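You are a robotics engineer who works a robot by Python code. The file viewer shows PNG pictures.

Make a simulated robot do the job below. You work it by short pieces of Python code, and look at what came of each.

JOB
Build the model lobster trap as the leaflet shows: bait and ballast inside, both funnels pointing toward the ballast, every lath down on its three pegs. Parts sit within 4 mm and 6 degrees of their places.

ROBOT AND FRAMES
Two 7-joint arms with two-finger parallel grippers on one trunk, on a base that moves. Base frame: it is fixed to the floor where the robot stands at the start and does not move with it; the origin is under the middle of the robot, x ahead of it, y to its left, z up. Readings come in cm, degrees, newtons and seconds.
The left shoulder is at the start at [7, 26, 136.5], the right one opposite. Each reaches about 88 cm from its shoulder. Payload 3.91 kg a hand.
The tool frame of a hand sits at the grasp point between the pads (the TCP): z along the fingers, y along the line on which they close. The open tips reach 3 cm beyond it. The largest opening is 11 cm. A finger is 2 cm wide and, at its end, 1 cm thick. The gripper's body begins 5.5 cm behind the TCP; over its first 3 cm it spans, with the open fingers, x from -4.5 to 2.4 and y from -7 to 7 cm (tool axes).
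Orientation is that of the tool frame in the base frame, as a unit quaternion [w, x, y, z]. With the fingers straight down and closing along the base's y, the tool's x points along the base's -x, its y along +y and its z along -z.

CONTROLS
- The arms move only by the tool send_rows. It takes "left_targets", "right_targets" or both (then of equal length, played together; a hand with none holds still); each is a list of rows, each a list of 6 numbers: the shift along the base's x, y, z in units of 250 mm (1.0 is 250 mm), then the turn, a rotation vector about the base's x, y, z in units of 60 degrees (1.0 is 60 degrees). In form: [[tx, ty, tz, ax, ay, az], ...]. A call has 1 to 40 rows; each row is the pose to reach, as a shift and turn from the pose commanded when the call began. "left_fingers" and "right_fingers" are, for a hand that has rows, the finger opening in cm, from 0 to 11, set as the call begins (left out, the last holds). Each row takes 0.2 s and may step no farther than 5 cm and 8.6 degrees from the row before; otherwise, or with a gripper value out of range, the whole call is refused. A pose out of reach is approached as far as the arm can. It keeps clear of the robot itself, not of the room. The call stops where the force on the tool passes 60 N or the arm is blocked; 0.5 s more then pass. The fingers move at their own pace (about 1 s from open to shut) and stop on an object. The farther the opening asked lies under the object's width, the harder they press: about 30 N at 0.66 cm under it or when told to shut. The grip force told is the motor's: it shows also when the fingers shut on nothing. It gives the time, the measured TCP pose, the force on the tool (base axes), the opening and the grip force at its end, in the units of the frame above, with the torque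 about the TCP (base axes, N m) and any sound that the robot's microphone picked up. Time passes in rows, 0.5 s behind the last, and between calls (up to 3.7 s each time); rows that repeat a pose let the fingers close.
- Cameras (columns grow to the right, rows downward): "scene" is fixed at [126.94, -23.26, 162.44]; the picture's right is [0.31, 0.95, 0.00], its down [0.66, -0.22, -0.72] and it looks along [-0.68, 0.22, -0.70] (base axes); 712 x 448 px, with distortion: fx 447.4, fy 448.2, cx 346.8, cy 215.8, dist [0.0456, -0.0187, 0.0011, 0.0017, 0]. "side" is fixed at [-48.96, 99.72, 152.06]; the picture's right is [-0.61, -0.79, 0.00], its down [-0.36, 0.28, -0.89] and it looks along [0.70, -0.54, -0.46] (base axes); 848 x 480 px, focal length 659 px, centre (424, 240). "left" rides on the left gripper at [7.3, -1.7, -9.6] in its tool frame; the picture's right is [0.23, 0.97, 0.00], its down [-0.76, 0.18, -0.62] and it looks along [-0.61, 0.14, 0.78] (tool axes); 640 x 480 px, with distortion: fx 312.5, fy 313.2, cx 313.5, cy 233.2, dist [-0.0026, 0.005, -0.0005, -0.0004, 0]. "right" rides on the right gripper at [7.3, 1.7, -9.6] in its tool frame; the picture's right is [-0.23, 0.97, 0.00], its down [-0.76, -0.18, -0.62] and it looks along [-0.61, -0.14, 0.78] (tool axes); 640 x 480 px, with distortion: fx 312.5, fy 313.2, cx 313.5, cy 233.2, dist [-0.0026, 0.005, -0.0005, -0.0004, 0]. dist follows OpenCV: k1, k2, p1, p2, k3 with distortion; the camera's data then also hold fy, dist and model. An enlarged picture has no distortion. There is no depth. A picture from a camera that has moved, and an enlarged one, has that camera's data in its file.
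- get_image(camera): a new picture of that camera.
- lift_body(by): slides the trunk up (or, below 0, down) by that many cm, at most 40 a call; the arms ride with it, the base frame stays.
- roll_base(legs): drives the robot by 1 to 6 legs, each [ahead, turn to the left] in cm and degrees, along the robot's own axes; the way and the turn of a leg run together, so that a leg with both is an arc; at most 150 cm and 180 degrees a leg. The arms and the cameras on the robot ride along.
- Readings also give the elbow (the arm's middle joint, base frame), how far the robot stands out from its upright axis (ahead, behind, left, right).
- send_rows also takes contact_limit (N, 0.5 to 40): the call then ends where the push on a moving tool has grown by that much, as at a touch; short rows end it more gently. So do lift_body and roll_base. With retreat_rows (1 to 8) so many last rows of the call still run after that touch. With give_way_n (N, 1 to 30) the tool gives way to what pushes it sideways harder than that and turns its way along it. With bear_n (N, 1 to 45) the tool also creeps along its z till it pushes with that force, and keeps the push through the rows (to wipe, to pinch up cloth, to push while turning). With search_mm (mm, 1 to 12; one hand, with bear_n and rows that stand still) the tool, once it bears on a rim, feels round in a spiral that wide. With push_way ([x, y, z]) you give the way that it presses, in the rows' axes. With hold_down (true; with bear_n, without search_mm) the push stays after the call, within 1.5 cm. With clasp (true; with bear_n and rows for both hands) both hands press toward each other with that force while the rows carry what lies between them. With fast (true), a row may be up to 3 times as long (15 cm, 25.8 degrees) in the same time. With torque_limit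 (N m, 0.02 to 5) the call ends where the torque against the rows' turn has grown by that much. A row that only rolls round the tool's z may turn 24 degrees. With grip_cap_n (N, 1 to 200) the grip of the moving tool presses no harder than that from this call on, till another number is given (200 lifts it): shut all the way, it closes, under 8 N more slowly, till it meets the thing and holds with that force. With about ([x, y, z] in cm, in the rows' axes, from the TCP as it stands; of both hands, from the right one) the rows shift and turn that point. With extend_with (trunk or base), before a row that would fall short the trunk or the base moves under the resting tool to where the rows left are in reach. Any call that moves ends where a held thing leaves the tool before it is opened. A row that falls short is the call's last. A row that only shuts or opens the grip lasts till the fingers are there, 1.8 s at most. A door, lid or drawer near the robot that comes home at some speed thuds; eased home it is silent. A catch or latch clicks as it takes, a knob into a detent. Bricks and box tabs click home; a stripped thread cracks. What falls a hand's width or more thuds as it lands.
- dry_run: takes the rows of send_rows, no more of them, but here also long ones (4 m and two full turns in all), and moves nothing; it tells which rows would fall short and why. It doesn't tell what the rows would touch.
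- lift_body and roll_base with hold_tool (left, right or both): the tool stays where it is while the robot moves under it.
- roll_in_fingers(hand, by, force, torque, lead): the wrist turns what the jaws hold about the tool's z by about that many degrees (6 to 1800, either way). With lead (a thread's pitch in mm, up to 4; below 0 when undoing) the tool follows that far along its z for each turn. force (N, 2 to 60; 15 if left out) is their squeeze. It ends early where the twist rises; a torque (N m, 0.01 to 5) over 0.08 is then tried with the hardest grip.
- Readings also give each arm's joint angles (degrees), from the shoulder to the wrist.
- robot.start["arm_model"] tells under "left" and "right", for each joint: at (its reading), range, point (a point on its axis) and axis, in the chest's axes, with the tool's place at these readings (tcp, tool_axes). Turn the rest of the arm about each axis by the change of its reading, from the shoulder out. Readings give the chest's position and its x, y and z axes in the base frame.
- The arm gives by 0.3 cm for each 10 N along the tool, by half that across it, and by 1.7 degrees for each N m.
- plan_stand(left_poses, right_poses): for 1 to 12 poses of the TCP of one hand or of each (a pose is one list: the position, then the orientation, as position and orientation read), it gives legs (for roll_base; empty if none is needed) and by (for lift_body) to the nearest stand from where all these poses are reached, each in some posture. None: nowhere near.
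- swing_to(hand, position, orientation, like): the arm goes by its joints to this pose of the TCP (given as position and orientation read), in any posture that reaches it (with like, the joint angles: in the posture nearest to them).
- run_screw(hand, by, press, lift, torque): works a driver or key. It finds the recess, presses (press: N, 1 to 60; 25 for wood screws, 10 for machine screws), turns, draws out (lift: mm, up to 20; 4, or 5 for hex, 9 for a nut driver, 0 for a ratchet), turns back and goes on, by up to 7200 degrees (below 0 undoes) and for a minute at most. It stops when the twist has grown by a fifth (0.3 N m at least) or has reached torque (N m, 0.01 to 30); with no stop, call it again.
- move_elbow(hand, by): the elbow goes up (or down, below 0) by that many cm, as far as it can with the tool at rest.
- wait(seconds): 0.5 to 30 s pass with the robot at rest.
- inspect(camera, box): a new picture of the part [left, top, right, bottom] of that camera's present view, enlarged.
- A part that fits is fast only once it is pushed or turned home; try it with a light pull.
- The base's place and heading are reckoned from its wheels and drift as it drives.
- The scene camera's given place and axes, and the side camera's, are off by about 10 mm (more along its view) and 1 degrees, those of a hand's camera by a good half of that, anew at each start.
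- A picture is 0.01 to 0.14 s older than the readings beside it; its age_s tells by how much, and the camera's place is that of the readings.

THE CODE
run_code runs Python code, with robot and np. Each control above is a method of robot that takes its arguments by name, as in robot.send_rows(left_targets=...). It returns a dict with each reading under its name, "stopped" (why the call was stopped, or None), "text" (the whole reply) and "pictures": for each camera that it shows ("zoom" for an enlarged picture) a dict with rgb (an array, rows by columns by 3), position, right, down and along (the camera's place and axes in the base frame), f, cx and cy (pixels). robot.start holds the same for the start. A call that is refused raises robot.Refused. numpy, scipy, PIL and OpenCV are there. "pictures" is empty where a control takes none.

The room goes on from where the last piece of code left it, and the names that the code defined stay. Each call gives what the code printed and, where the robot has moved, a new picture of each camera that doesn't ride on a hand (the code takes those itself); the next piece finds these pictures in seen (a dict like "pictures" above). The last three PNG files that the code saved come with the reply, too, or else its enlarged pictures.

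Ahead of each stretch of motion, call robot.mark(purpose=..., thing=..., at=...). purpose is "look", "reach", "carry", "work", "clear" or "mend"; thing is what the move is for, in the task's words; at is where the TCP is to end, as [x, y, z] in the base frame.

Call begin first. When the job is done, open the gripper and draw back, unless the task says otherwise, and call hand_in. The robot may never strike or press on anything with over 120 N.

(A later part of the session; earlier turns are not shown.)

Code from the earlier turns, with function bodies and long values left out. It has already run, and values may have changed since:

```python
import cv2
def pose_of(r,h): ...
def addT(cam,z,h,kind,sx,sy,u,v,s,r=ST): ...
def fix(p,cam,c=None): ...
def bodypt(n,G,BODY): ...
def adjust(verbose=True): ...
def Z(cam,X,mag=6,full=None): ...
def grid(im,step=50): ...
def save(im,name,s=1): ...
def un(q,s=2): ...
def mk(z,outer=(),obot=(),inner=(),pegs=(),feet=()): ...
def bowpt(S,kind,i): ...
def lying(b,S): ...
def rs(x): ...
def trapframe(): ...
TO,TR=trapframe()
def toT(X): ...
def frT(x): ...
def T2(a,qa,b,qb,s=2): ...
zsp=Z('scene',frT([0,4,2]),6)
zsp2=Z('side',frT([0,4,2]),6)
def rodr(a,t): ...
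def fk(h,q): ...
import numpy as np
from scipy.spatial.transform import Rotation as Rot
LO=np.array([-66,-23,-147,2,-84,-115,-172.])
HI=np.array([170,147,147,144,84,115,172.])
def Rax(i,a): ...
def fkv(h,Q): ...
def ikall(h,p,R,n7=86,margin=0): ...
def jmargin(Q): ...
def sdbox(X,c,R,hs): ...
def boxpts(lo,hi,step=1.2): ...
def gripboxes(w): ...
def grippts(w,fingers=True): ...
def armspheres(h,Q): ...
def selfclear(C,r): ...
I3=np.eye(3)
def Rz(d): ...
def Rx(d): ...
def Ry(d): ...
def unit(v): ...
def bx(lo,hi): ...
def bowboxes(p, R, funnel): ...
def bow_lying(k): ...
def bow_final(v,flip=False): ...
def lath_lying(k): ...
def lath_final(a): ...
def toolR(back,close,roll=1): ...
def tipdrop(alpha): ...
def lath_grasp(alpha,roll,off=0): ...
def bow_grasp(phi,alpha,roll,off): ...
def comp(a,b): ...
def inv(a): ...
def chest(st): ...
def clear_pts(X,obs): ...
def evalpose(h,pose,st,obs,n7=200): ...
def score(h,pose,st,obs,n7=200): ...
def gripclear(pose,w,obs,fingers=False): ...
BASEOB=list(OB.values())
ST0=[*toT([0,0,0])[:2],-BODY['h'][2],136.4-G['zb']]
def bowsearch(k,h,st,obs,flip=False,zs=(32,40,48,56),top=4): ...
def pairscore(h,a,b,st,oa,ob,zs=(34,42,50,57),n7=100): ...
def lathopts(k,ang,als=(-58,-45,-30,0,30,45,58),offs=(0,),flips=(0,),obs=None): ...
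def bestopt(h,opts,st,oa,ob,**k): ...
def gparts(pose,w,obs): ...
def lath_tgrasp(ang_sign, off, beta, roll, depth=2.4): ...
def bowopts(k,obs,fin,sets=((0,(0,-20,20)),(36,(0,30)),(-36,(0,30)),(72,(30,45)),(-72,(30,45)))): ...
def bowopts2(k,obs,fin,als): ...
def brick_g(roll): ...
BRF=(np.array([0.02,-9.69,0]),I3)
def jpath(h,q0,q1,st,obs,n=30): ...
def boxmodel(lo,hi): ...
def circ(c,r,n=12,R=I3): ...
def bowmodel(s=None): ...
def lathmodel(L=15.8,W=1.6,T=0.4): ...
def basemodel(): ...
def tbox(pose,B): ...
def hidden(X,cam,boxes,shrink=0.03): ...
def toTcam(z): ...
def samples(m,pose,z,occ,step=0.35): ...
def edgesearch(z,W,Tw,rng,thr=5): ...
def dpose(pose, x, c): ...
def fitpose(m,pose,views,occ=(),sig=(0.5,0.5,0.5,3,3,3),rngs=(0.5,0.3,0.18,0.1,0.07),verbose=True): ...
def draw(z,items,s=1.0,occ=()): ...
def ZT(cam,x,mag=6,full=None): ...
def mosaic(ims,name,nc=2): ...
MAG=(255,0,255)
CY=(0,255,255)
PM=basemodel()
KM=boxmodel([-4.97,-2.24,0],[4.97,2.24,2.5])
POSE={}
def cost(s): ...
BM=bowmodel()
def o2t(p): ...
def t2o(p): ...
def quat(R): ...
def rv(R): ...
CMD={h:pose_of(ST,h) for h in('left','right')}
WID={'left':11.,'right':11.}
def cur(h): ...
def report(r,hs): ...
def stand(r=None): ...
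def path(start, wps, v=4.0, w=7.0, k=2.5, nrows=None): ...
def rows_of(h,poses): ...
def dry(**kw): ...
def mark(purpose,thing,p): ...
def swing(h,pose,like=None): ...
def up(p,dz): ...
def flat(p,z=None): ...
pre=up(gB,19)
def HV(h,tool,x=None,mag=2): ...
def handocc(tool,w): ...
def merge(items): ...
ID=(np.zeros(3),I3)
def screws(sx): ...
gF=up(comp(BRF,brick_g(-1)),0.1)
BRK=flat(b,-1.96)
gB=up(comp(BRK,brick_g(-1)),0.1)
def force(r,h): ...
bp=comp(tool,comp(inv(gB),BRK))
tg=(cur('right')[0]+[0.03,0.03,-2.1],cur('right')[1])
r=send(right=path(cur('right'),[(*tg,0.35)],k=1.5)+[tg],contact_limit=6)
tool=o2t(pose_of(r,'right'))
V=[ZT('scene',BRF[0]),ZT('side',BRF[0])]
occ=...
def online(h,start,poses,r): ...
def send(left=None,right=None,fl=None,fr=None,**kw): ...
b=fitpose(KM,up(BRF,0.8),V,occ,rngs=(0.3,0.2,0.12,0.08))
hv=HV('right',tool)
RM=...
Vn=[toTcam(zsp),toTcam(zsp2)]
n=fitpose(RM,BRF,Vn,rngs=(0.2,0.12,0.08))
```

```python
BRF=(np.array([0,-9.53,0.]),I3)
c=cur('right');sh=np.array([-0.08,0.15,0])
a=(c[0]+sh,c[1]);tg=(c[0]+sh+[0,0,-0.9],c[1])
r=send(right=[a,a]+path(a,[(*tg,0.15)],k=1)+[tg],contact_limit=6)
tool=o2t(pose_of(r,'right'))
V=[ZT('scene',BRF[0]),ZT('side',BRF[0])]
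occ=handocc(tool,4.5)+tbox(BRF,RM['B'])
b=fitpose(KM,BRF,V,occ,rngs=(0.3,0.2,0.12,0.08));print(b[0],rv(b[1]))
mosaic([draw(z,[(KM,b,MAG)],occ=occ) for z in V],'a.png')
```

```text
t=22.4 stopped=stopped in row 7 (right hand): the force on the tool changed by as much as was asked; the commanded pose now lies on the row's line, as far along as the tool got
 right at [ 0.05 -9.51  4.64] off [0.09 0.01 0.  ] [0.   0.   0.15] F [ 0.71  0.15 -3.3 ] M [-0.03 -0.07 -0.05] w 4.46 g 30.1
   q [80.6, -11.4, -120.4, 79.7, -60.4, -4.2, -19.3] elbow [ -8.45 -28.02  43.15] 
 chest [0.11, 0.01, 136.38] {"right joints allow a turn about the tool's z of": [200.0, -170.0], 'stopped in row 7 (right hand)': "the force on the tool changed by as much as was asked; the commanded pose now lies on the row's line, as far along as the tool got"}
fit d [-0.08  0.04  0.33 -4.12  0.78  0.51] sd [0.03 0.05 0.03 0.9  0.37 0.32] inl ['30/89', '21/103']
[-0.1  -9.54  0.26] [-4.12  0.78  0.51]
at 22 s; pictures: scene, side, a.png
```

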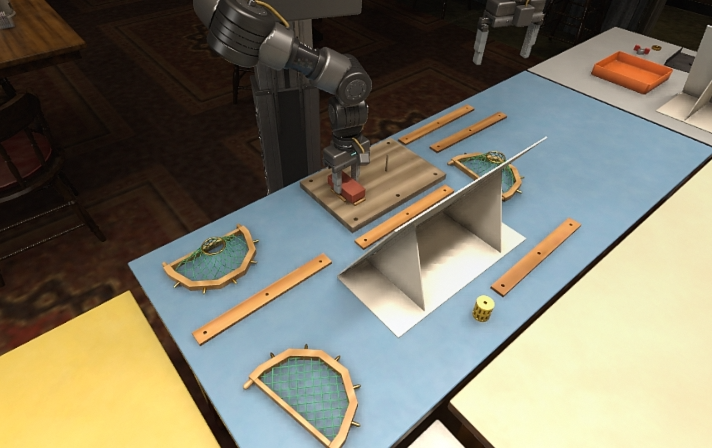

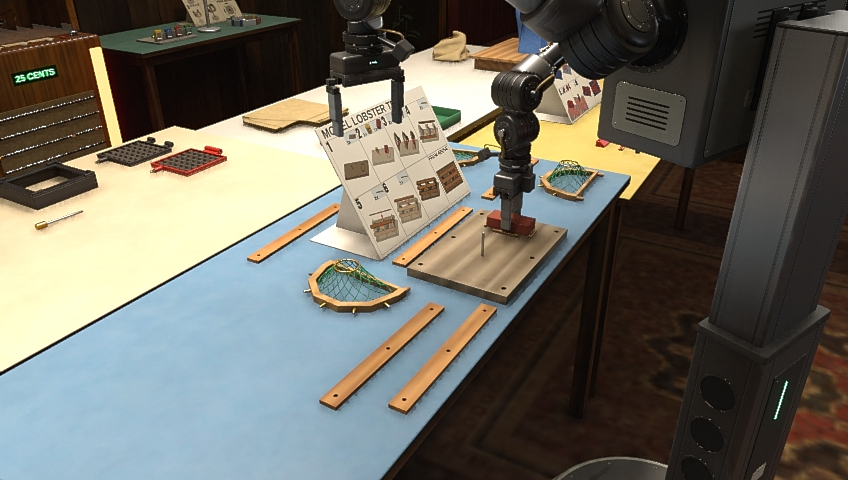

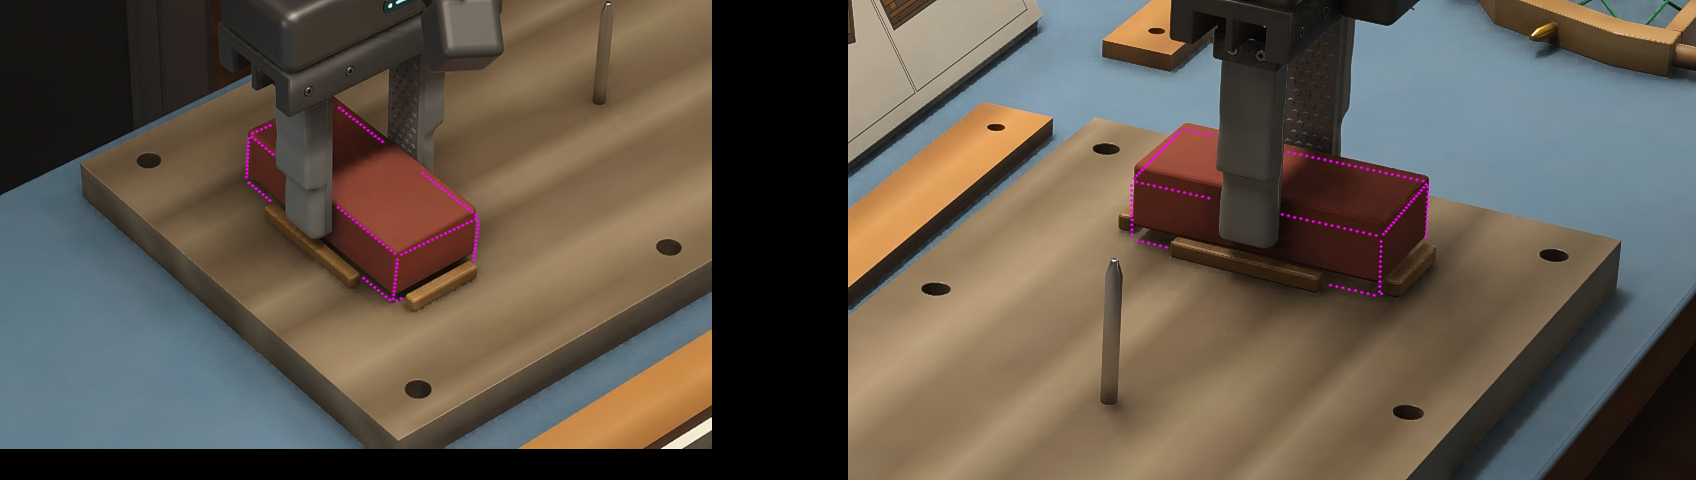

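```python
b=fitpose(KM,up(BRF,0.6),V,occ,rngs=(0.15,0.1,0.07));print(b[0],rv(b[1]))
hv=[HV('right',tool,[5,-9.5,0.6],4),HV('right',tool,[2,-12,0.6],4)]
mosaic([cv2.resize(z['rgb'],None,fx=1,fy=1) for z in hv],'a.png')
mosaic([cv2.resize(z['rgb'][100:350,200:520] if i==0 else z['rgb'][100:350,240:640],None,fx=4,fy=4,interpolation=cv2.INTER_CUBIC) for i,z in enumerate(V)],'b.png',1)
for W_,L_ in((2.55,5.3),(2.6,5.35),(2.65,5.4),(2.7,5.45)):
    RM_=merge([(boxmodel([-3,-.25,0],[3,.25,.6]),(np.array([0,s*W_,0]),I3)) for s in(-1,1)]+[(boxmodel([-.25,-1.75,0],[.25,1.75,.6]),(np.array([s*L_,0,0]),I3)) for s in(-1,1)])
    n=fitpose(RM_,BRF,Vn,rngs=(0.12,0.08))
print(r['text'])
```

```text
fit d [-0.07  0.04  0.05  0.28  1.02  0.45] sd [0.01 0.02 0.02 0.38 0.16 0.23] inl ['63/110', '76/114']
[-0.09 -9.47  0.62] [0.28 1.02 0.45]
fit d [-0.09 -0.03 -0.04  0.26  0.78 -0.3 ] sd [0.01 0.02 0.01 0.24 0.19 0.25] inl ['93/187', '122/210']
fit d [-0.04  0.04 -0.01  1.04  0.43  0.17] sd [0.01 0.01 0.01 0.23 0.18 0.26] inl ['145/188', '119/210']
fit d [ 0.    0.    0.05 -0.02 -0.05  0.09] sd [0.01 0.01 0.01 0.18 0.12 0.21] inl ['171/188', '192/210']
fit d [ 0.01 -0.01  0.05  0.15  0.3  -0.12] sd [0.02 0.01 0.01 0.21 0.17 0.28] inl ['87/185', '175/210']
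time_s: 22.4
left_position: [43.96, 40.53, 119.6]
left_orientation: [-0.001, 0.0, 1.0, 0.0]
left_wrist_force: [0.4, 0.2, -0.6]
left_moment: [0.02, 0.01, 0.01]
left_gripper_width: 10.99
left_grip_force: 0.1
left_joint angles: [-35.2, 135.9, 23.3, 120.1, -53.4, 20.9, 150.5]
left_elbow: [25.34, 51.69, 157.55]
right_position: [43.67, 4.34, 90.47]
right_orientation: [0.0, 0.982, 0.189, 0.0]
right_wrist_force: [0.6, 0.4, -3.3]
right_moment: [0.0, -0.08, -0.05]
right_gripper_width: 4.46
right_grip_force: 30.1
right_joint angles: [80.6, -11.4, -120.4, 79.7, -60.4, -4.2, -19.3]
right_elbow: [42.6, -16.0, 128.98]
right joints allow a turn about the tool's z of: [200.0, -170.0]
trunk travel left (down, up): [-87.4, 6.6]
robot x, y, heading: [-0.09, 0.2, -0.1]
stands out: [53.5, 28.4, 59.8, 32.7]
chest position: [0.11, 0.01, 136.38]
chest axes: [[1.0, 0.0, -0.0004], [0.0, 1.0, -0.0002], [0.0004, 0.0002, 1.0]]
stopped in row 7 (right hand): the force on the tool changed by as much as was asked; the commanded pose now lies on the row's line, as far along as the tool got
at 22 s; pictures: a.png, b.png
```

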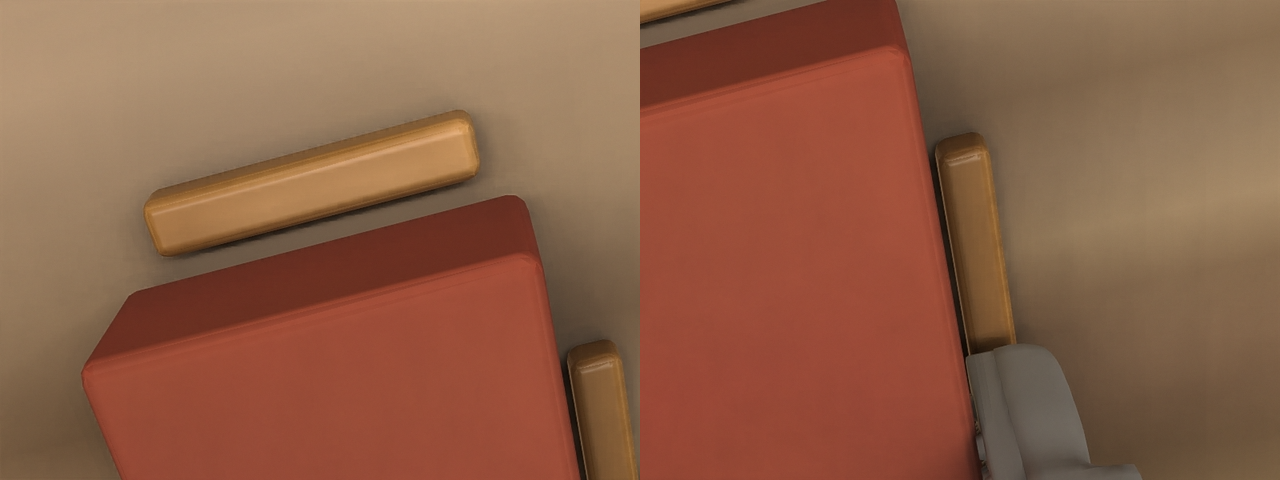

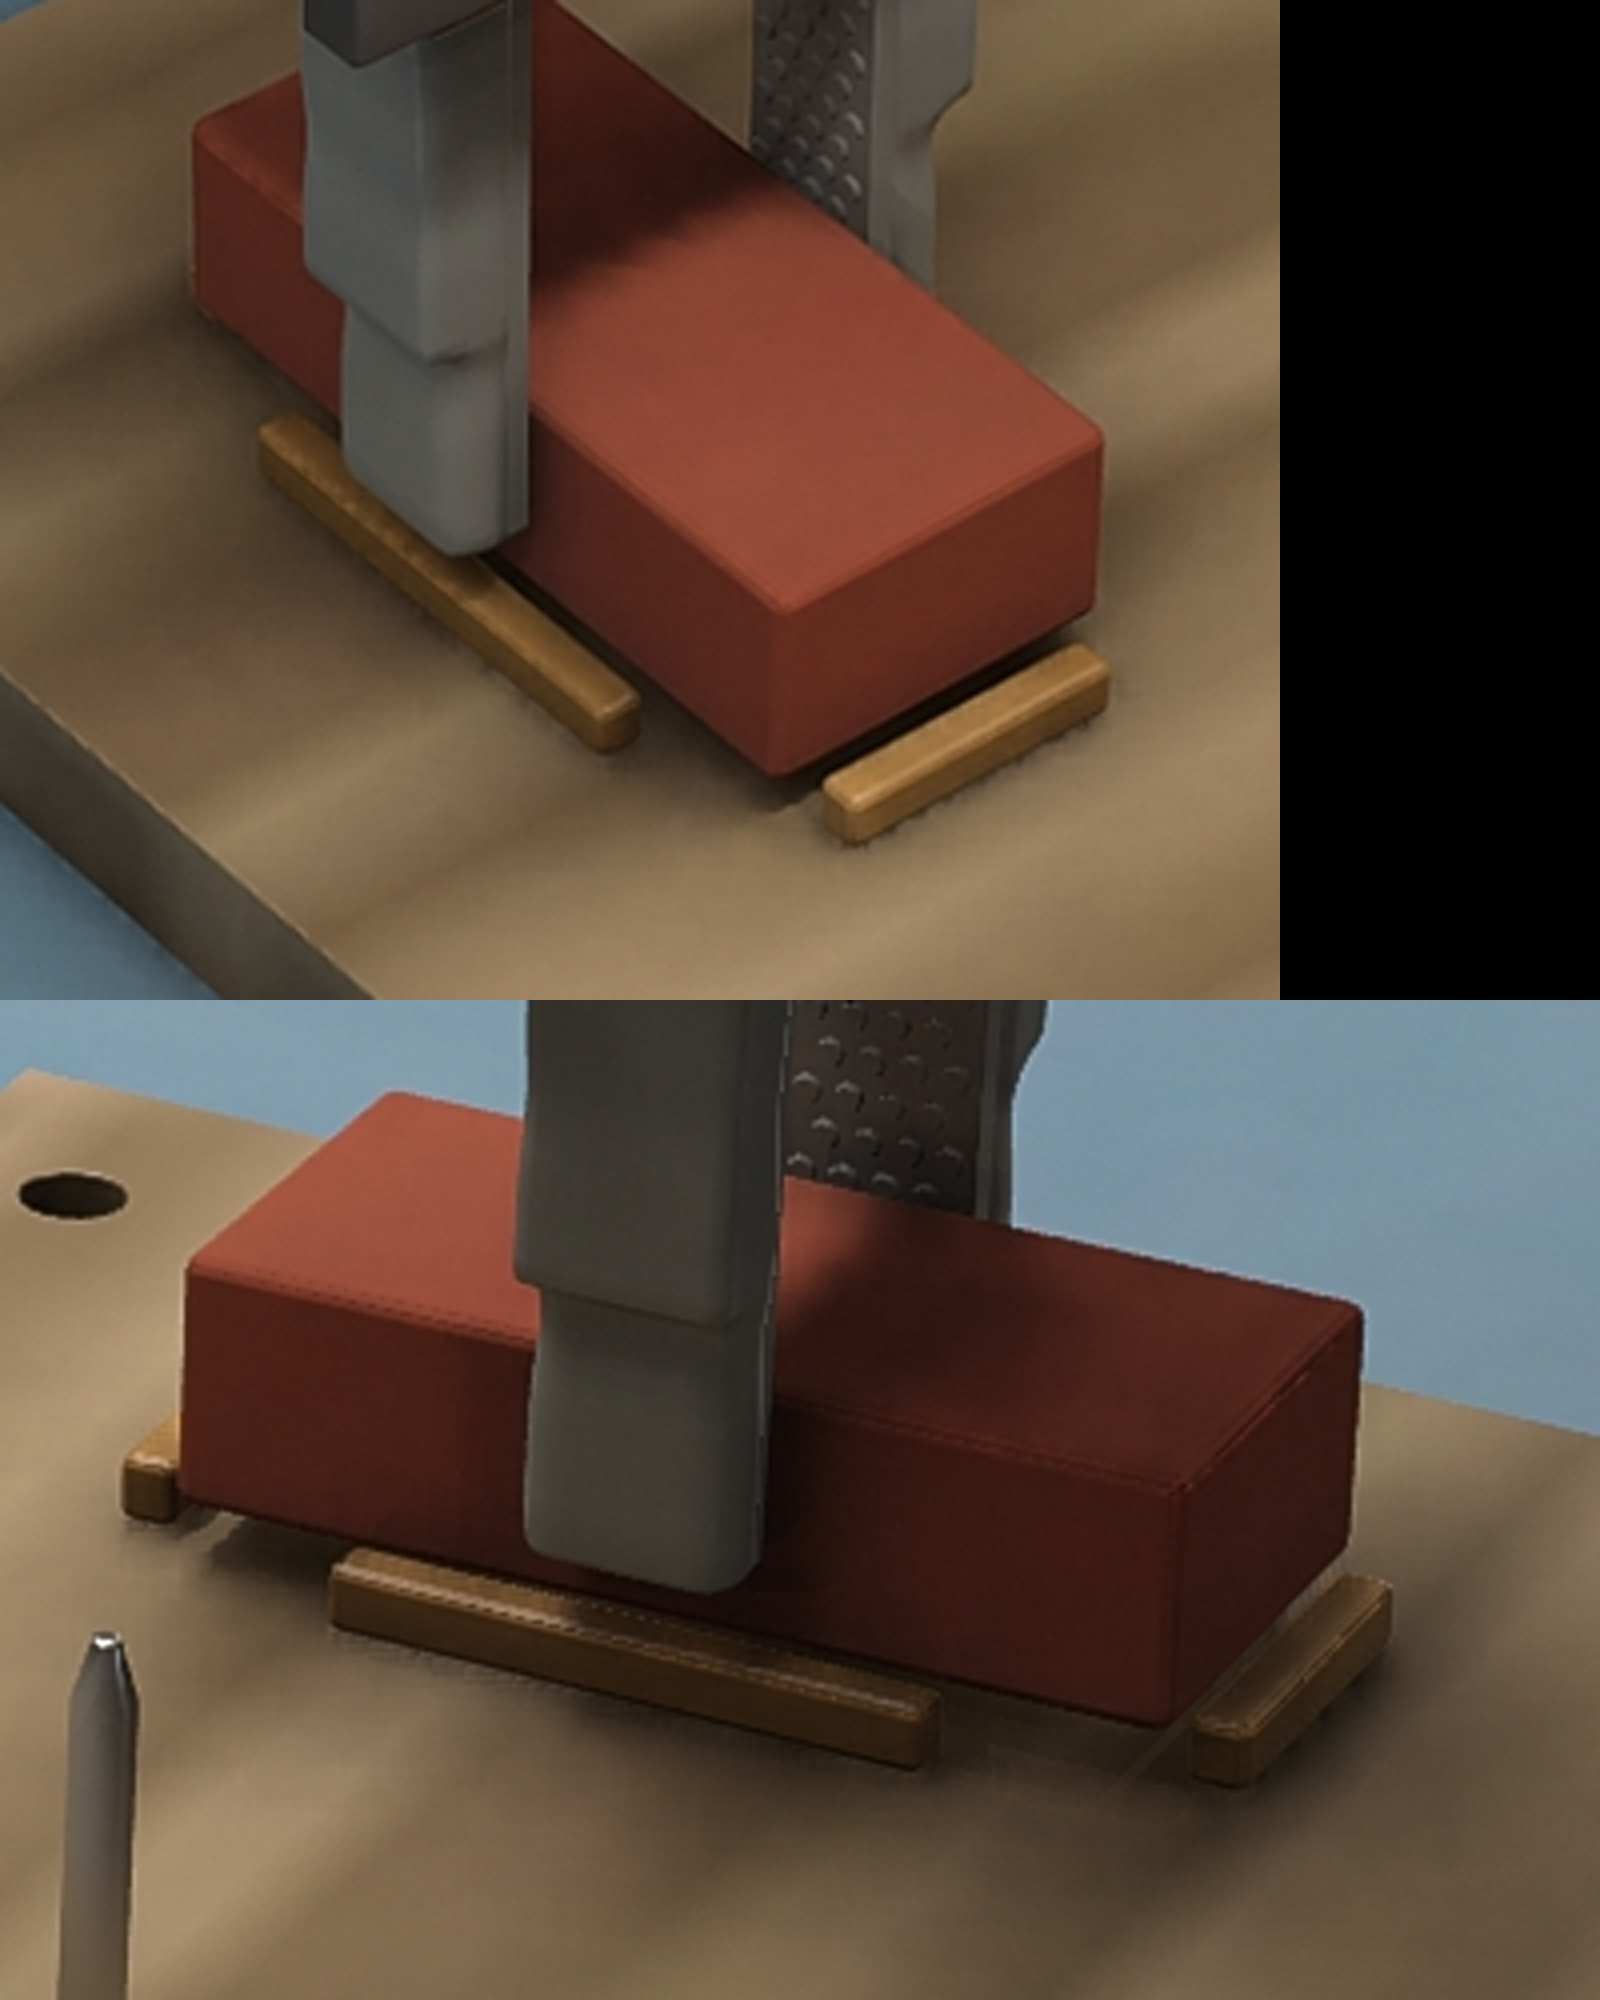

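```python
hv=[HV('right',tool,[4,-9.5,0.6],2.5),HV('right',tool,[1,-10.5,0.6],2)]
bb=fitpose(KM,b,hv,sig=(0.3,0.3,0.03,0.5,0.5,1),rngs=(0.15,0.1,0.06))
nn=fitpose(RM,BRF,hv,occ=tbox(bb,KM['B']),sig=(0.3,0.3,0.01,0.02,0.02,1),rngs=(0.2,0.1,0.06))
print('brick',bb[0],rv(bb[1]),'nest',nn[0],rv(nn[1]),'rel',bb[0]-nn[0])
mosaic([draw(z,[(KM,bb,MAG)],1.3) for z in hv]+[draw(z,[(RM,nn,CY)],1.3,occ=tbox(bb,KM['B'])) for z in hv],'a.png')
```

```text
fit d [ 0.12 -0.03  0.06 -0.14 -0.98 -0.11] sd [0.02 0.03 0.06 0.65 0.36 0.27] inl ['64/65', '78/79']
fit d [ 0.03 -0.04 -0.    0.    0.    0.33] sd [0.01 0.02 0.02 0.04 0.04 0.23] inl ['69/71', '60/71']
brick [ 0.04 -9.51  0.71] [0.14 0.04 0.34] nest [ 0.03 -9.56 -0.  ] [0.   0.   0.33] rel [0.01 0.06 0.71]
at 22 s; pictures: a.png
```

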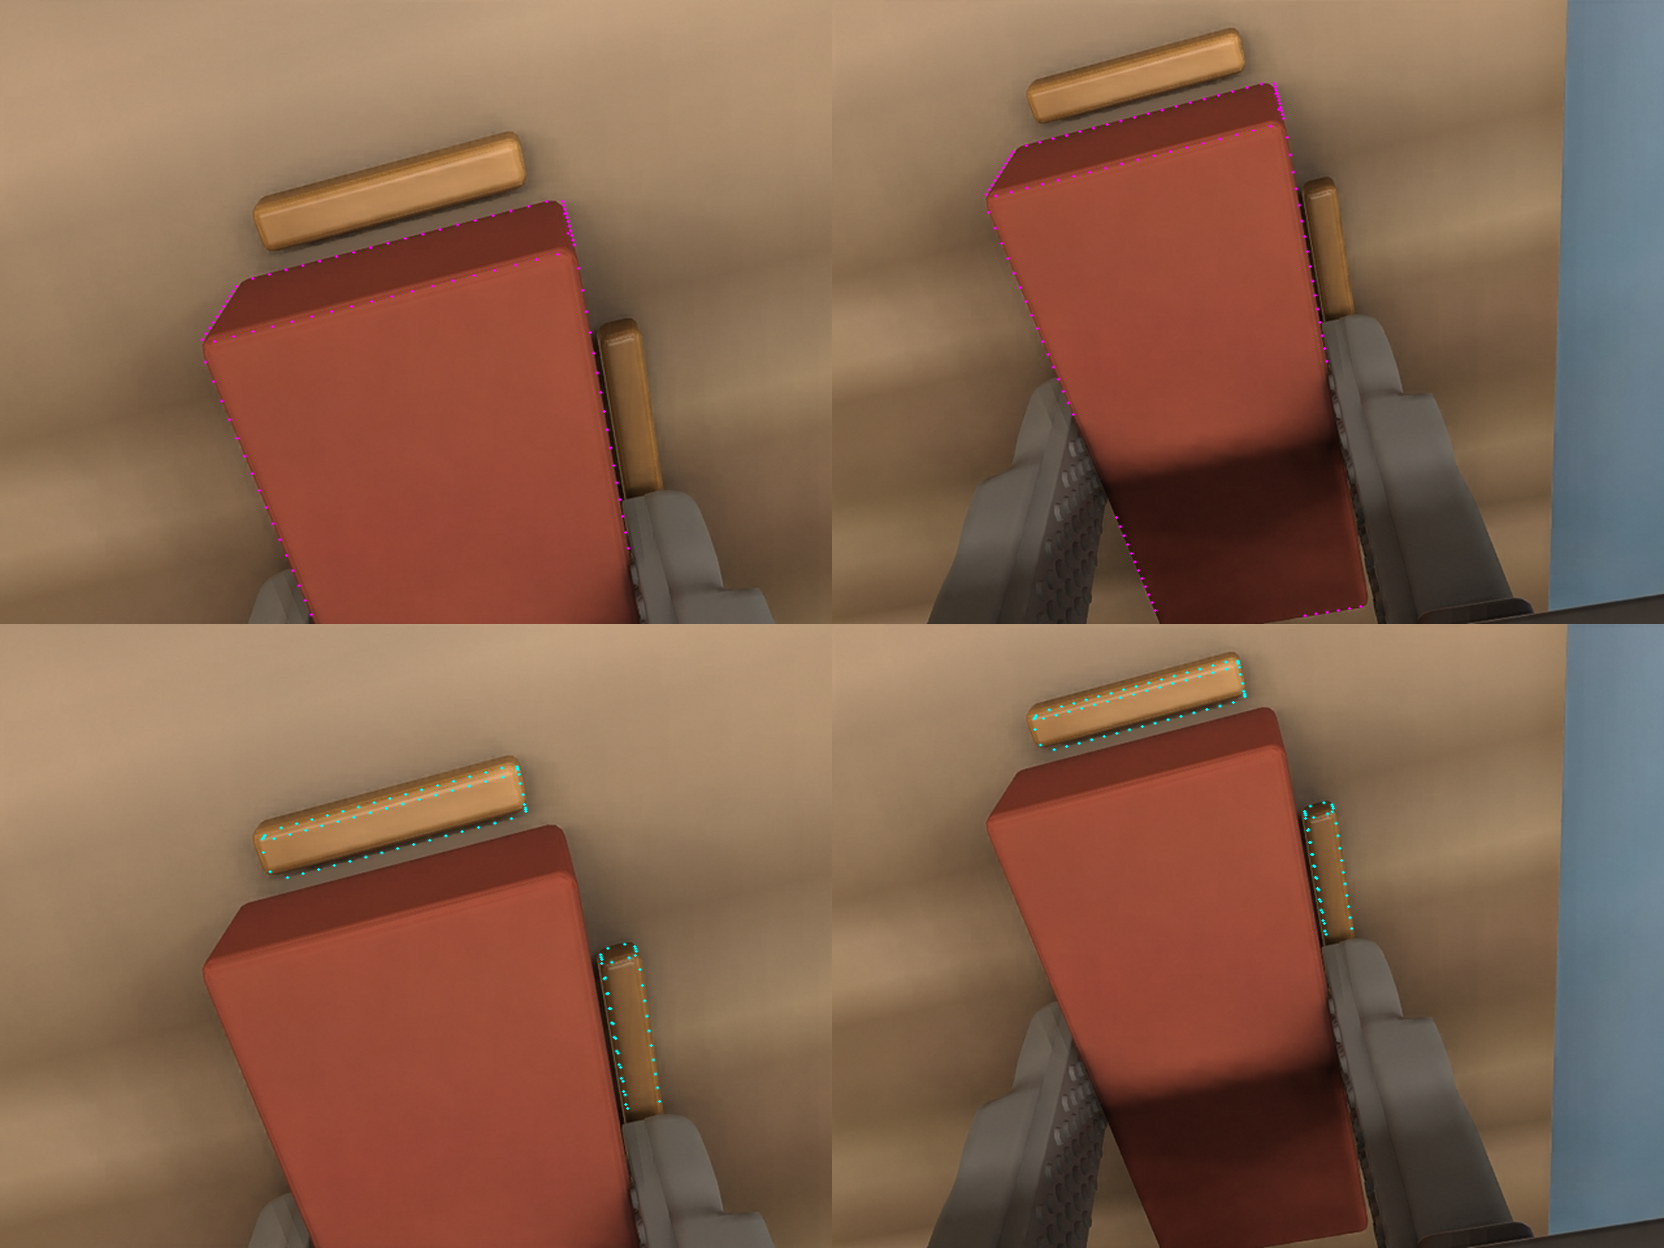

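```python
c=cur('right');sh=np.array([0.11,-0.04,0.08])
a=(c[0]+sh,c[1]);tg=(a[0]+[0,0,-0.85],c[1])
r=send(right=[a,a]+path(a,[(*tg,0.12)],k=1)+[tg],contact_limit=7)
tool=o2t(pose_of(r,'right'))
V=[ZT('scene',BRF[0]),ZT('side',BRF[0])]
occ=handocc(tool,4.5)+tbox(BRF,RM['B'])
b=fitpose(KM,up(BRF,tool[0][2]-3.98),V,occ,rngs=(0.15,0.1,0.07));print(b[0],rv(b[1]))
mosaic([draw(z,[(KM,b,MAG)],occ=occ) for z in V],'a.png')
```

```text
t=24.9 stopped=None
 right at [ 0.15 -9.48  4.05] off [0.08 0.09 0.18] [-0.06 -0.34  0.03] F [ 1.14 -2.28  3.1 ] M [-0.03 -0.24 -0.07] w 4.46 g 29.8
   q [79.9, -11.5, -120.9, 79.0, -59.9, -4.8, -19.7] elbow [ -8.27 -27.86  42.58] 
 chest [0.07, -0.01, 136.39] {"right joints allow a turn about the tool's z of": [200.0, -170.0]}
fit d [-0.02 -0.07 -0.02  0.26  0.55  0.29] sd [0.02 0.02 0.01 0.38 0.17 0.24] inl ['61/96', '64/96']
[-0.03 -9.59  0.04] [0.26 0.55 0.29]
at 25 s; pictures: scene, side, a.png
```

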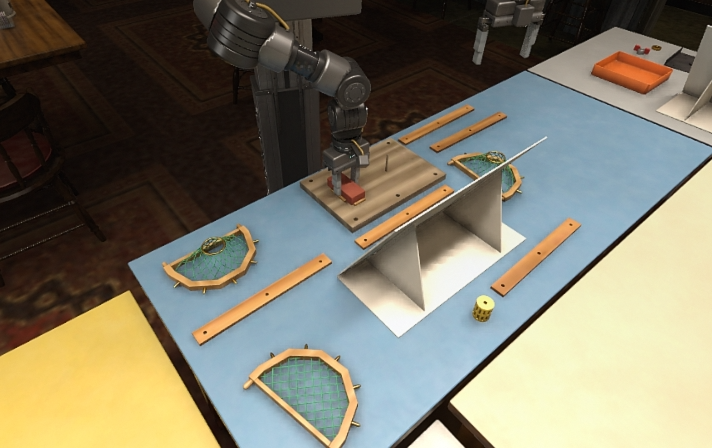

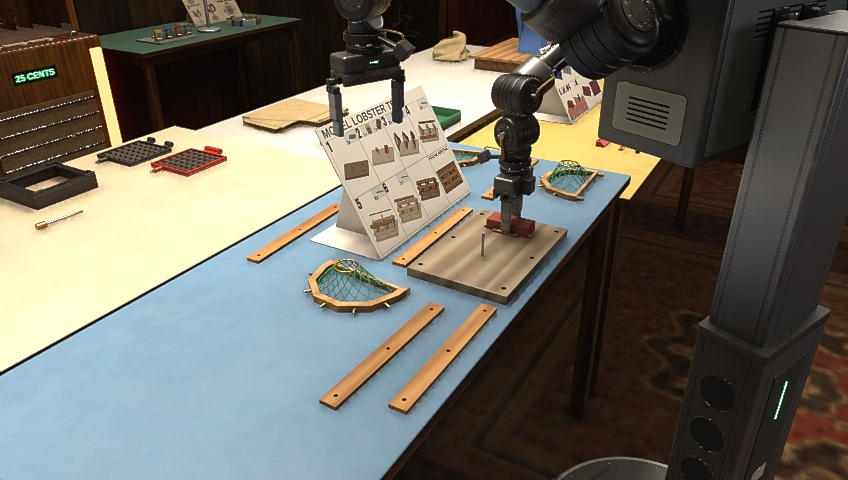

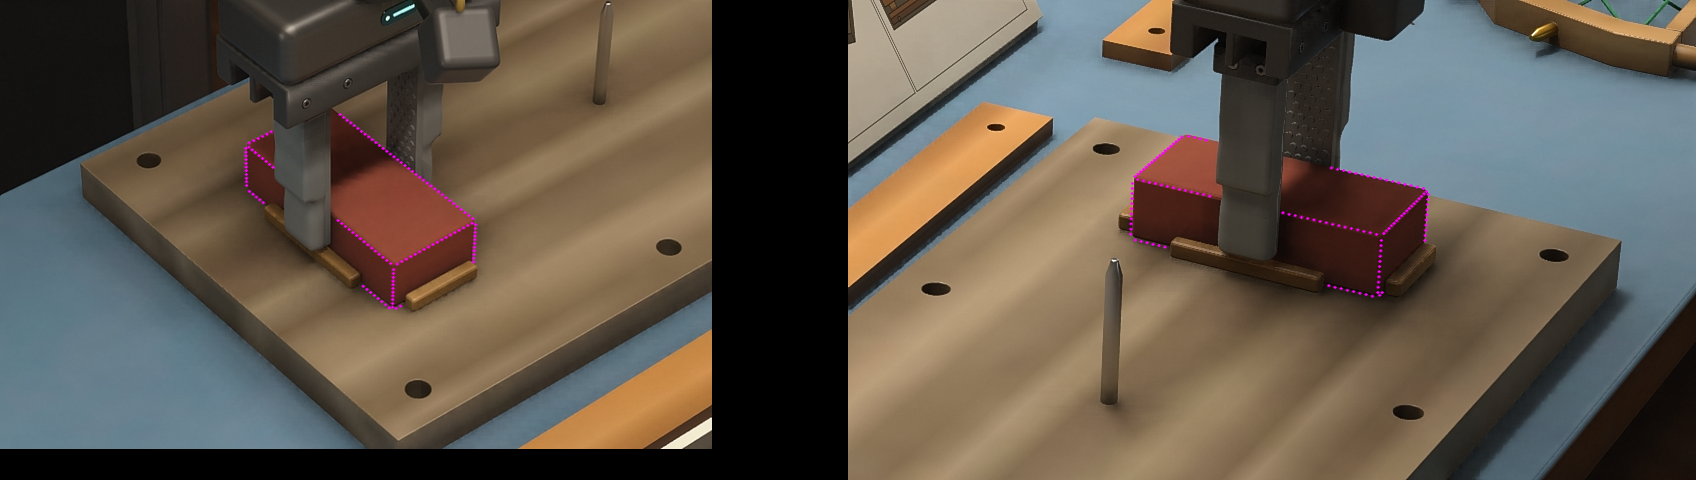

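```python
POSE['brick']=b
def jac(h,q):
    Q=np.vstack([q,q+np.eye(7)*0.01]);p,R,*_=fkv(h,Q)
    return np.vstack([(p[1:]-p[0]).T,Rot.from_matrix(R[1:]@R[0].T).as_rotvec().T*30])/0.01,p[0],R[0]
def follow(h,q,poses,st,kn=0.15,sub=2):
    c=inv(chest(st));out=[];q=np.array(q,float);err=[]
    for x in poses:
        p,R=comp(c,x[:2])
        for it in range(8):
            J,p0,R0_=jac(h,q);e=np.r_[p-p0,Rot.from_matrix(R@R0_.T).as_rotvec()*30]
            Jp=J.T@np.linalg.inv(J@J.T+1e-5*np.eye(6));dq=Jp@e
            if it<3:
                g=np.maximum(0,25-(q-LO))-np.maximum(0,25-(HI-q));dq+=(np.eye(7)-Jp@J)@(kn*g)
            q=np.clip(q+np.clip(dq,-10,10),LO,HI)
        J,p0,R0_=jac(h,q);err.append(np.linalg.norm(np.r_[p-p0,Rot.from_matrix(R@R0_.T).as_rotvec()*30]));out.append(q.copy())
    return np.array(out),np.array(err)
q0=[104.8,7.2,-122.1,95.3,-58.5,12.2,19.1]
pp=path(pre,[up(pre,-17.3)])
for kn in(0,0.15): print(follow('right',q0,pp,ST0,kn)[0][-1])
print('seen [83.1, 1.5, -128.0, 75.1, -53.2, 2.4, 8.4]')
q0=[80.6,6.1,-125.0,81.3,-53.3,-4.2,10.1];pp=path(gB,[up(gB,7),up(gF,5),up(gF,2)])
for kn in(0,0.15): print(follow('right',q0,pp,ST0,kn)[0][-1])
print('seen [82.2, -10.9, -119.6, 81.4, -61.2, -3.3, -18.4]')
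def check(h,q,poses,st,obs,w=3,held=None,name='',kn=0.15,gobs=None):
    Q,e=follow(h,q,poses,st,kn);c=chest(st);C,r=armspheres(h,Q);cl=(clear_pts(C@c[1].T+c[0],obs)-r).min(1);sc=selfclear(C,r)
    gp=grippts(w,False);gc=np.array([clear_pts(gp@x[1].T+x[0],gobs or obs).min() for x in poses])
    ch=(c[0]+c[1]@[4,0,-3.],c[1],np.array([8.4,17.7,15.]));gs=min(sdbox(gp@x[1].T+x[0],*ch).min() for x in poses)
    s=f'{name} rows {len(poses)} err {e.max():.2f} margin {jmargin(Q).min():.0f}@{jmargin(Q).argmin()} j{np.minimum(Q-LO,HI-Q).min(0).argmin()+1} arm {cl.min():.1f}@{cl.argmin()} self {min(sc.min(),gs):.1f} grip {gc.min():.1f}@{gc.argmin()} dq {np.abs(np.diff(np.vstack([q,Q]),axis=0)).max():.0f}'
    if held is not None:
        hc=np.array([clear_pts(held@x[1].T+x[0],gobs or obs+[ch]).min() for x in poses]);s+=f' held {np.round(hc[2:-2].min(),1) if len(hc)>4 else hc.min()}@{hc[2:-2].argmin()+2 if len(hc)>4 else 0}'
    print(s,'end',np.round(Q[-1]).astype(int));return Q[-1]
```

```text
[  85.37    1.95 -130.86   78.59  -48.85    2.88   11.11]
[  83.64    3.25 -126.86   77.87  -52.33    1.04    8.77]
seen [83.1, 1.5, -128.0, 75.1, -53.2, 2.4, 8.4]
[  86.03  -13.15 -126.22   83.02  -54.5     0.18  -14.15]
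[  83.86  -11.77 -122.39   82.23  -58.4    -1.96  -16.45]
seen [82.2, -10.9, -119.6, 81.4, -61.2, -3.3, -18.4]
at 25 s; pictures: none, as the robot has not moved
```

```python
lf_=np.radians(29.6)
def bow_grasp(alpha,roll,off,depth=0.62):
    # top bar; tips 'depth' under the mid plane; off = place of the pad's middle along the bar
    a=np.radians(alpha);back=np.array([np.sin(a),0,np.cos(a)]);R=toolR(back,np.array([0,1.,0]),roll)
    tip=np.array([off,2.49+8.815,-depth+abs(np.sin(a))]);return tip+3*back,R
def modelpts(m,step=1.5):
    X=[a+(b-a)*s for a,b in m['E'] for s in np.linspace(0,1,max(2,int(np.linalg.norm(b-a)/step)+1))]
    X+=[b+unit(b-a)*0.45 for a,b,r in m['C']];return np.array(X)
def inhand(X,g): i=inv(g);return X@i[1].T+i[0]
BOWPTS=modelpts(BM);FUN=np.array([[2.3*np.cos(a),5.64+2.3*np.sin(a),5.4] for a in np.linspace(0,6.28,10)])
def slerp(a,b,t): return Rot.from_rotvec(t*Rot.from_matrix(b@a.T).as_rotvec()).as_matrix()@a
LY={k:flat(POSE[k],-1.2) for k in'ABC'}
def bait_g(al,az,roll):
    back=Rz(az)@Ry(al)@[0,0,1.];return np.array([0,0,1.5+np.sin(np.radians(al))])+3*back,toolR(back,Rz(az)@[0,1.,0],roll)
BAIT=np.array([44.78,-10.6,-1.96]);SPK=np.array([0,4.52,0.])
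BAITPTS=np.array([[1.7*np.cos(a),1.7*np.sin(a),z] for a in np.linspace(0,6.28,9) for z in(0,4.1)])
def seq(st,gb,gA,gB_,gC,verbose=True):
    a=comp((BAIT,I3),gb);pre=(np.array([40,-12,33.]),a[1])
    s,q=score('right',pre,st,BASEOB,400)
    Q,m,cl=evalpose('right',pre,st,BASEOB,400);k=(Q[:,1]<90)&(Q[:,2]<0);q=Q[k][np.argmax(m[k])]
    print('pre',np.round(q))
    q=check('right',q,path(pre,[up(a,26),up(a,4),a],v=3),st,BASEOB,6,name='bait pick',kn=.2)
    return a,q
for st in([-24,12,27.4,56],[-24,12,27.4,52],[-21,12,25,56],[-22,8,25,56]):
    print(st)
    for al,az in((0,-60),(0,-30),(15,-60),(15,-30),(15,0)):
        for roll in(1,-1):
            try: print(al,az,roll,end=' ');seq(st,bait_g(al,az,roll),0,0,0)
            except Exception as e: print('none')
```

```text
[-24, 12, 27.4, 56]
0 -60 1 pre [ 124.   63. -133.  102.  -75.   12. -148.]
bait pick rows 14 err 0.00 margin 9@0 j5 arm 5.0@13 self 17.4 grip 3.3@8 dq 5 end [  73   45 -127   61  -40   11 -158]
0 -60 -1 pre [ 125.   63. -134.  102.  -74.   12.   32.]
bait pick rows 14 err 0.00 margin 10@0 j5 arm 5.1@13 self 17.5 grip 4.1@6 dq 5 end [  71   46 -123   60  -43    9   20]
0 -30 1 none
0 -30 -1 pre [ 124.   63. -133.  102.  -75.   12.    2.]
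bait pick rows 14 err 0.00 margin 9@0 j5 arm 5.1@13 self 17.5 grip 4.9@9 dq 5 end [  71   46 -123   60  -43    9  -10]
15 -60 1 pre [ 122.   67. -131.   94.  -72.   25. -157.]
bait pick rows 14 err 0.00 margin 9@6 j7 arm 5.0@13 self 17.4 grip 4.7@13 dq 5 end [  71   45 -131   49  -32   34 -161]
15 -60 -1 pre [ 123.   67. -132.   94.  -71.   25.   23.]
bait pick rows 14 err 0.00 margin 13@0 j5 arm 5.2@13 self 17.3 grip 4.7@10 dq 5 end [  68   45 -123   47  -39   32   13]
15 -30 1 pre [ 116.   62. -126.   88.  -80.   27.  169.]
bait pick rows 14 err 0.00 margin 3@0 j7 arm 5.0@13 self 14.9 grip 4.1@8 dq 8 end [  65   34 -124   24  -53   43  153]
15 -30 -1 pre [ 122.   60. -138.   89.  -73.   31.   -8.]
bait pick rows 14 err 0.00 margin 10@0 j5 arm 5.4@13 self 15.4 grip 5.4@9 dq 7 end [  66   35 -127   29  -49   43  -22]
15 0 1 pre [ 122.   54. -141.   87.  -76.   31.  143.]
bait pick rows 14 err 0.00 margin 8@0 j5 arm 4.2@13 self 14.0 grip 5.0@8 dq 10 end [  66   28 -139   21  -50   50  132]
15 0 -1 pre [ 121.   54. -140.   87.  -76.   31.  -38.]
bait pick rows 14 err 0.00 margin 7@0 j5 arm 4.2@13 self 14.0 grip 7.8@9 dq 10 end [  66   28 -139   21  -50   50  -48]
[-24, 12, 27.4, 52]
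0 -60 1 pre [ 132.   61. -137.  102.  -77.   16. -148.]
bait pick rows 14 err 0.00 margin 7@0 j5 arm 5.1@13 self 18.2 grip 3.3@8 dq 5 end [  79   49 -127   68  -45    8 -157]
0 -60 -1 pre [ 133.   61. -139.  102.  -76.   17.   32.]
bait pick rows 14 err 0.00 margin 8@0 j5 arm 5.1@13 self 18.2 grip 4.1@6 dq 5 end [  77   49 -123   67  -47    7   21]
0 -30 1 none
0 -30 -1 pre [ 132.   61. -138.  102.  -77.   16.    2.]
bait pick rows 14 err 0.00 margin 7@0 j5 arm 5.1@13 self 18.2 grip 4.9@9 dq 5 end [  77   49 -123   67  -47    7   -9]
15 -60 1 pre [ 129.   66. -135.   94.  -75.   28. -157.]
bait pick rows 14 err 0.00 margin 9@8 j7 arm 5.3@13 self 18.2 grip 4.7@13 dq 5 end [  77   49 -130   58  -37   31 -162]
15 -60 -1 pre [ 130.   66. -136.   94.  -75.   29.   23.]
bait pick rows 14 err 0.00 margin 9@0 j5 arm 5.3@13 self 18.2 grip 4.7@10 dq 5 end [  74   50 -123   56  -43   29   13]
15 -30 1 pre [ 125.   60. -133.   88.  -81.   32.  169.]
bait pick rows 14 err 0.00 margin 3@0 j5 arm 5.9@13 self 16.7 grip 4.1@8 dq 6 end [  71   41 -119   40  -58   33  153]
15 -30 -1 pre [ 129.   58. -140.   89.  -77.   34.   -9.]
bait pick rows 14 err 0.00 margin 7@0 j5 arm 6.1@13 self 16.9 grip 5.4@9 dq 6 end [  73   42 -125   43  -53   36  -22]
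15 0 1 pre [ 127.   53. -142.   87.  -80.   34.  141.]
bait pick rows 14 err 0.00 margin 4@0 j5 arm 5.7@13 self 15.6 grip 5.0@8 dq 6 end [  73   34 -129   34  -60   37  127]
15 0 -1 pre [ 127.   53. -141.   87.  -80.   34.  -39.]
bait pick rows 14 err 0.00 margin 4@0 j5 arm 5.7@13 self 15.6 grip 7.8@9 dq 6 end [  73   34 -129   34  -60   37  -53]
[-21, 12, 25, 56]
0 -60 1 pre [ 125.   61. -134.  108.  -73.   11. -143.]
bait pick rows 14 err 0.00 margin 11@0 j5 arm 5.3@13 self 17.4 grip 3.3@8 dq 5 end [  74   45 -126   67  -41    6 -156]
0 -60 -1 pre [ 126.   61. -136.  108.  -72.   12.   38.]
bait pick rows 14 err 0.00 margin 12@0 j5 arm 5.3@13 self 17.5 grip 4.1@6 dq 5 end [  72   45 -123   67  -43    5   22]
0 -30 1 pre [ 131.   58. -146.  109.  -65.   13. -171.]
bait pick rows 14 err 2.00 margin 0@0 j3 arm 5.0@13 self 17.0 grip 1.3@8 dq 4 end [  81   39 -147   70  -27   11 -172]
0 -30 -1 pre [ 125.   61. -135.  108.  -73.   11.    7.]
bait pick rows 14 err 0.00 margin 11@0 j5 arm 5.3@13 self 17.5 grip 4.9@9 dq 5 end [  72   45 -123   67  -43    5   -8]
15 -60 1 pre [ 124.   66. -133.  101.  -69.   24. -152.]
bait pick rows 14 err 0.00 margin 11@10 j7 arm 6.0@13 self 17.5 grip 4.7@13 dq 5 end [  72   46 -129   58  -33   28 -160]
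15 -60 -1 pre [ 124.   66. -134.  101.  -68.   24.   28.]
bait pick rows 14 err 0.00 margin 15@0 j3 arm 6.0@13 self 17.5 grip 4.7@10 dq 5 end [  70   46 -122   56  -38   26   15]
15 -30 1 none
15 -30 -1 pre [ 123.   59. -137.   96.  -72.   29.   -3.]
bait pick rows 14 err 0.00 margin 12@0 j5 arm 7.1@13 self 16.2 grip 5.4@9 dq 6 end [  69   39 -124   44  -48   33  -19]
15 0 1 pre [ 121.   54. -138.   94.  -75.   29.  148.]
bait pick rows 14 err 0.00 margin 9@0 j5 arm 6.9@13 self 14.9 grip 5.0@8 dq 7 end [  69   32 -127   36  -56   34  129]
15 0 -1 pre [ 121.   54. -137.   94.  -76.   29.  -32.]
bait pick rows 14 err 0.00 margin 8@0 j5 arm 6.9@13 self 14.9 grip 7.8@9 dq 7 end [  69   32 -127   36  -56   34  -51]
[-22, 8, 25, 56]
0 -60 1 pre [ 122.   55. -133.  106.  -70.   13. -138.]
bait pick rows 14 err 0.00 margin 14@0 j5 arm 5.2@13 self 16.6 grip 3.3@8 dq 5 end [  74   40 -125   64  -43    7 -154]
0 -60 -1 pre [ 123.   55. -134.  106.  -69.   13.   42.]
bait pick rows 14 err 0.00 margin 14@0 j3 arm 5.2@13 self 16.6 grip 4.1@6 dq 5 end [  73   40 -123   63  -45    6   25]
0 -30 1 pre [ 127.   52. -142.  107.  -63.   15. -167.]
bait pick rows 14 err 0.84 margin 0@3 j7 arm 4.6@13 self 16.2 grip 1.3@8 dq 5 end [  80   35 -144   67  -30   12 -172]
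0 -30 -1 pre [ 122.   55. -133.  106.  -70.   13.   12.]
bait pick rows 14 err 0.00 margin 14@0 j5 arm 5.2@13 self 16.6 grip 4.9@9 dq 5 end [  73   40 -123   63  -45    6   -5]
15 -60 1 pre [ 118.   62. -127.   99.  -68.   24. -148.]
bait pick rows 14 err 0.00 margin 14@11 j7 arm 5.7@13 self 16.8 grip 4.7@13 dq 5 end [  72   41 -128   55  -34   28 -158]
15 -60 -1 pre [ 119.   62. -128.   99.  -67.   24.   32.]
bait pick rows 14 err 0.00 margin 17@0 j5 arm 5.8@13 self 16.8 grip 4.7@10 dq 5 end [  70   42 -123   54  -39   27   18]
15 -30 1 none
15 -30 -1 pre [ 119.   55. -133.   94.  -70.   30.    1.]
bait pick rows 14 err 0.00 margin 14@0 j5 arm 6.7@13 self 15.2 grip 5.4@9 dq 6 end [  69   33 -125   40  -49   35  -16]
15 0 1 pre [ 118.   49. -135.   92.  -74.   31.  151.]
bait pick rows 14 err 0.00 margin 10@0 j5 arm 5.7@13 self 13.5 grip 5.0@8 dq 8 end [  68   25 -131   28  -56   40  131]
15 0 -1 pre [ 118.   49. -134.   92.  -74.   31.  -29.]
bait pick rows 14 err 0.00 margin 10@0 j5 arm 5.7@13 self 13.5 grip 7.8@9 dq 8 end [  68   25 -131   28  -56   40  -49]
at 25 s; pictures: none, as the robot has not moved
```

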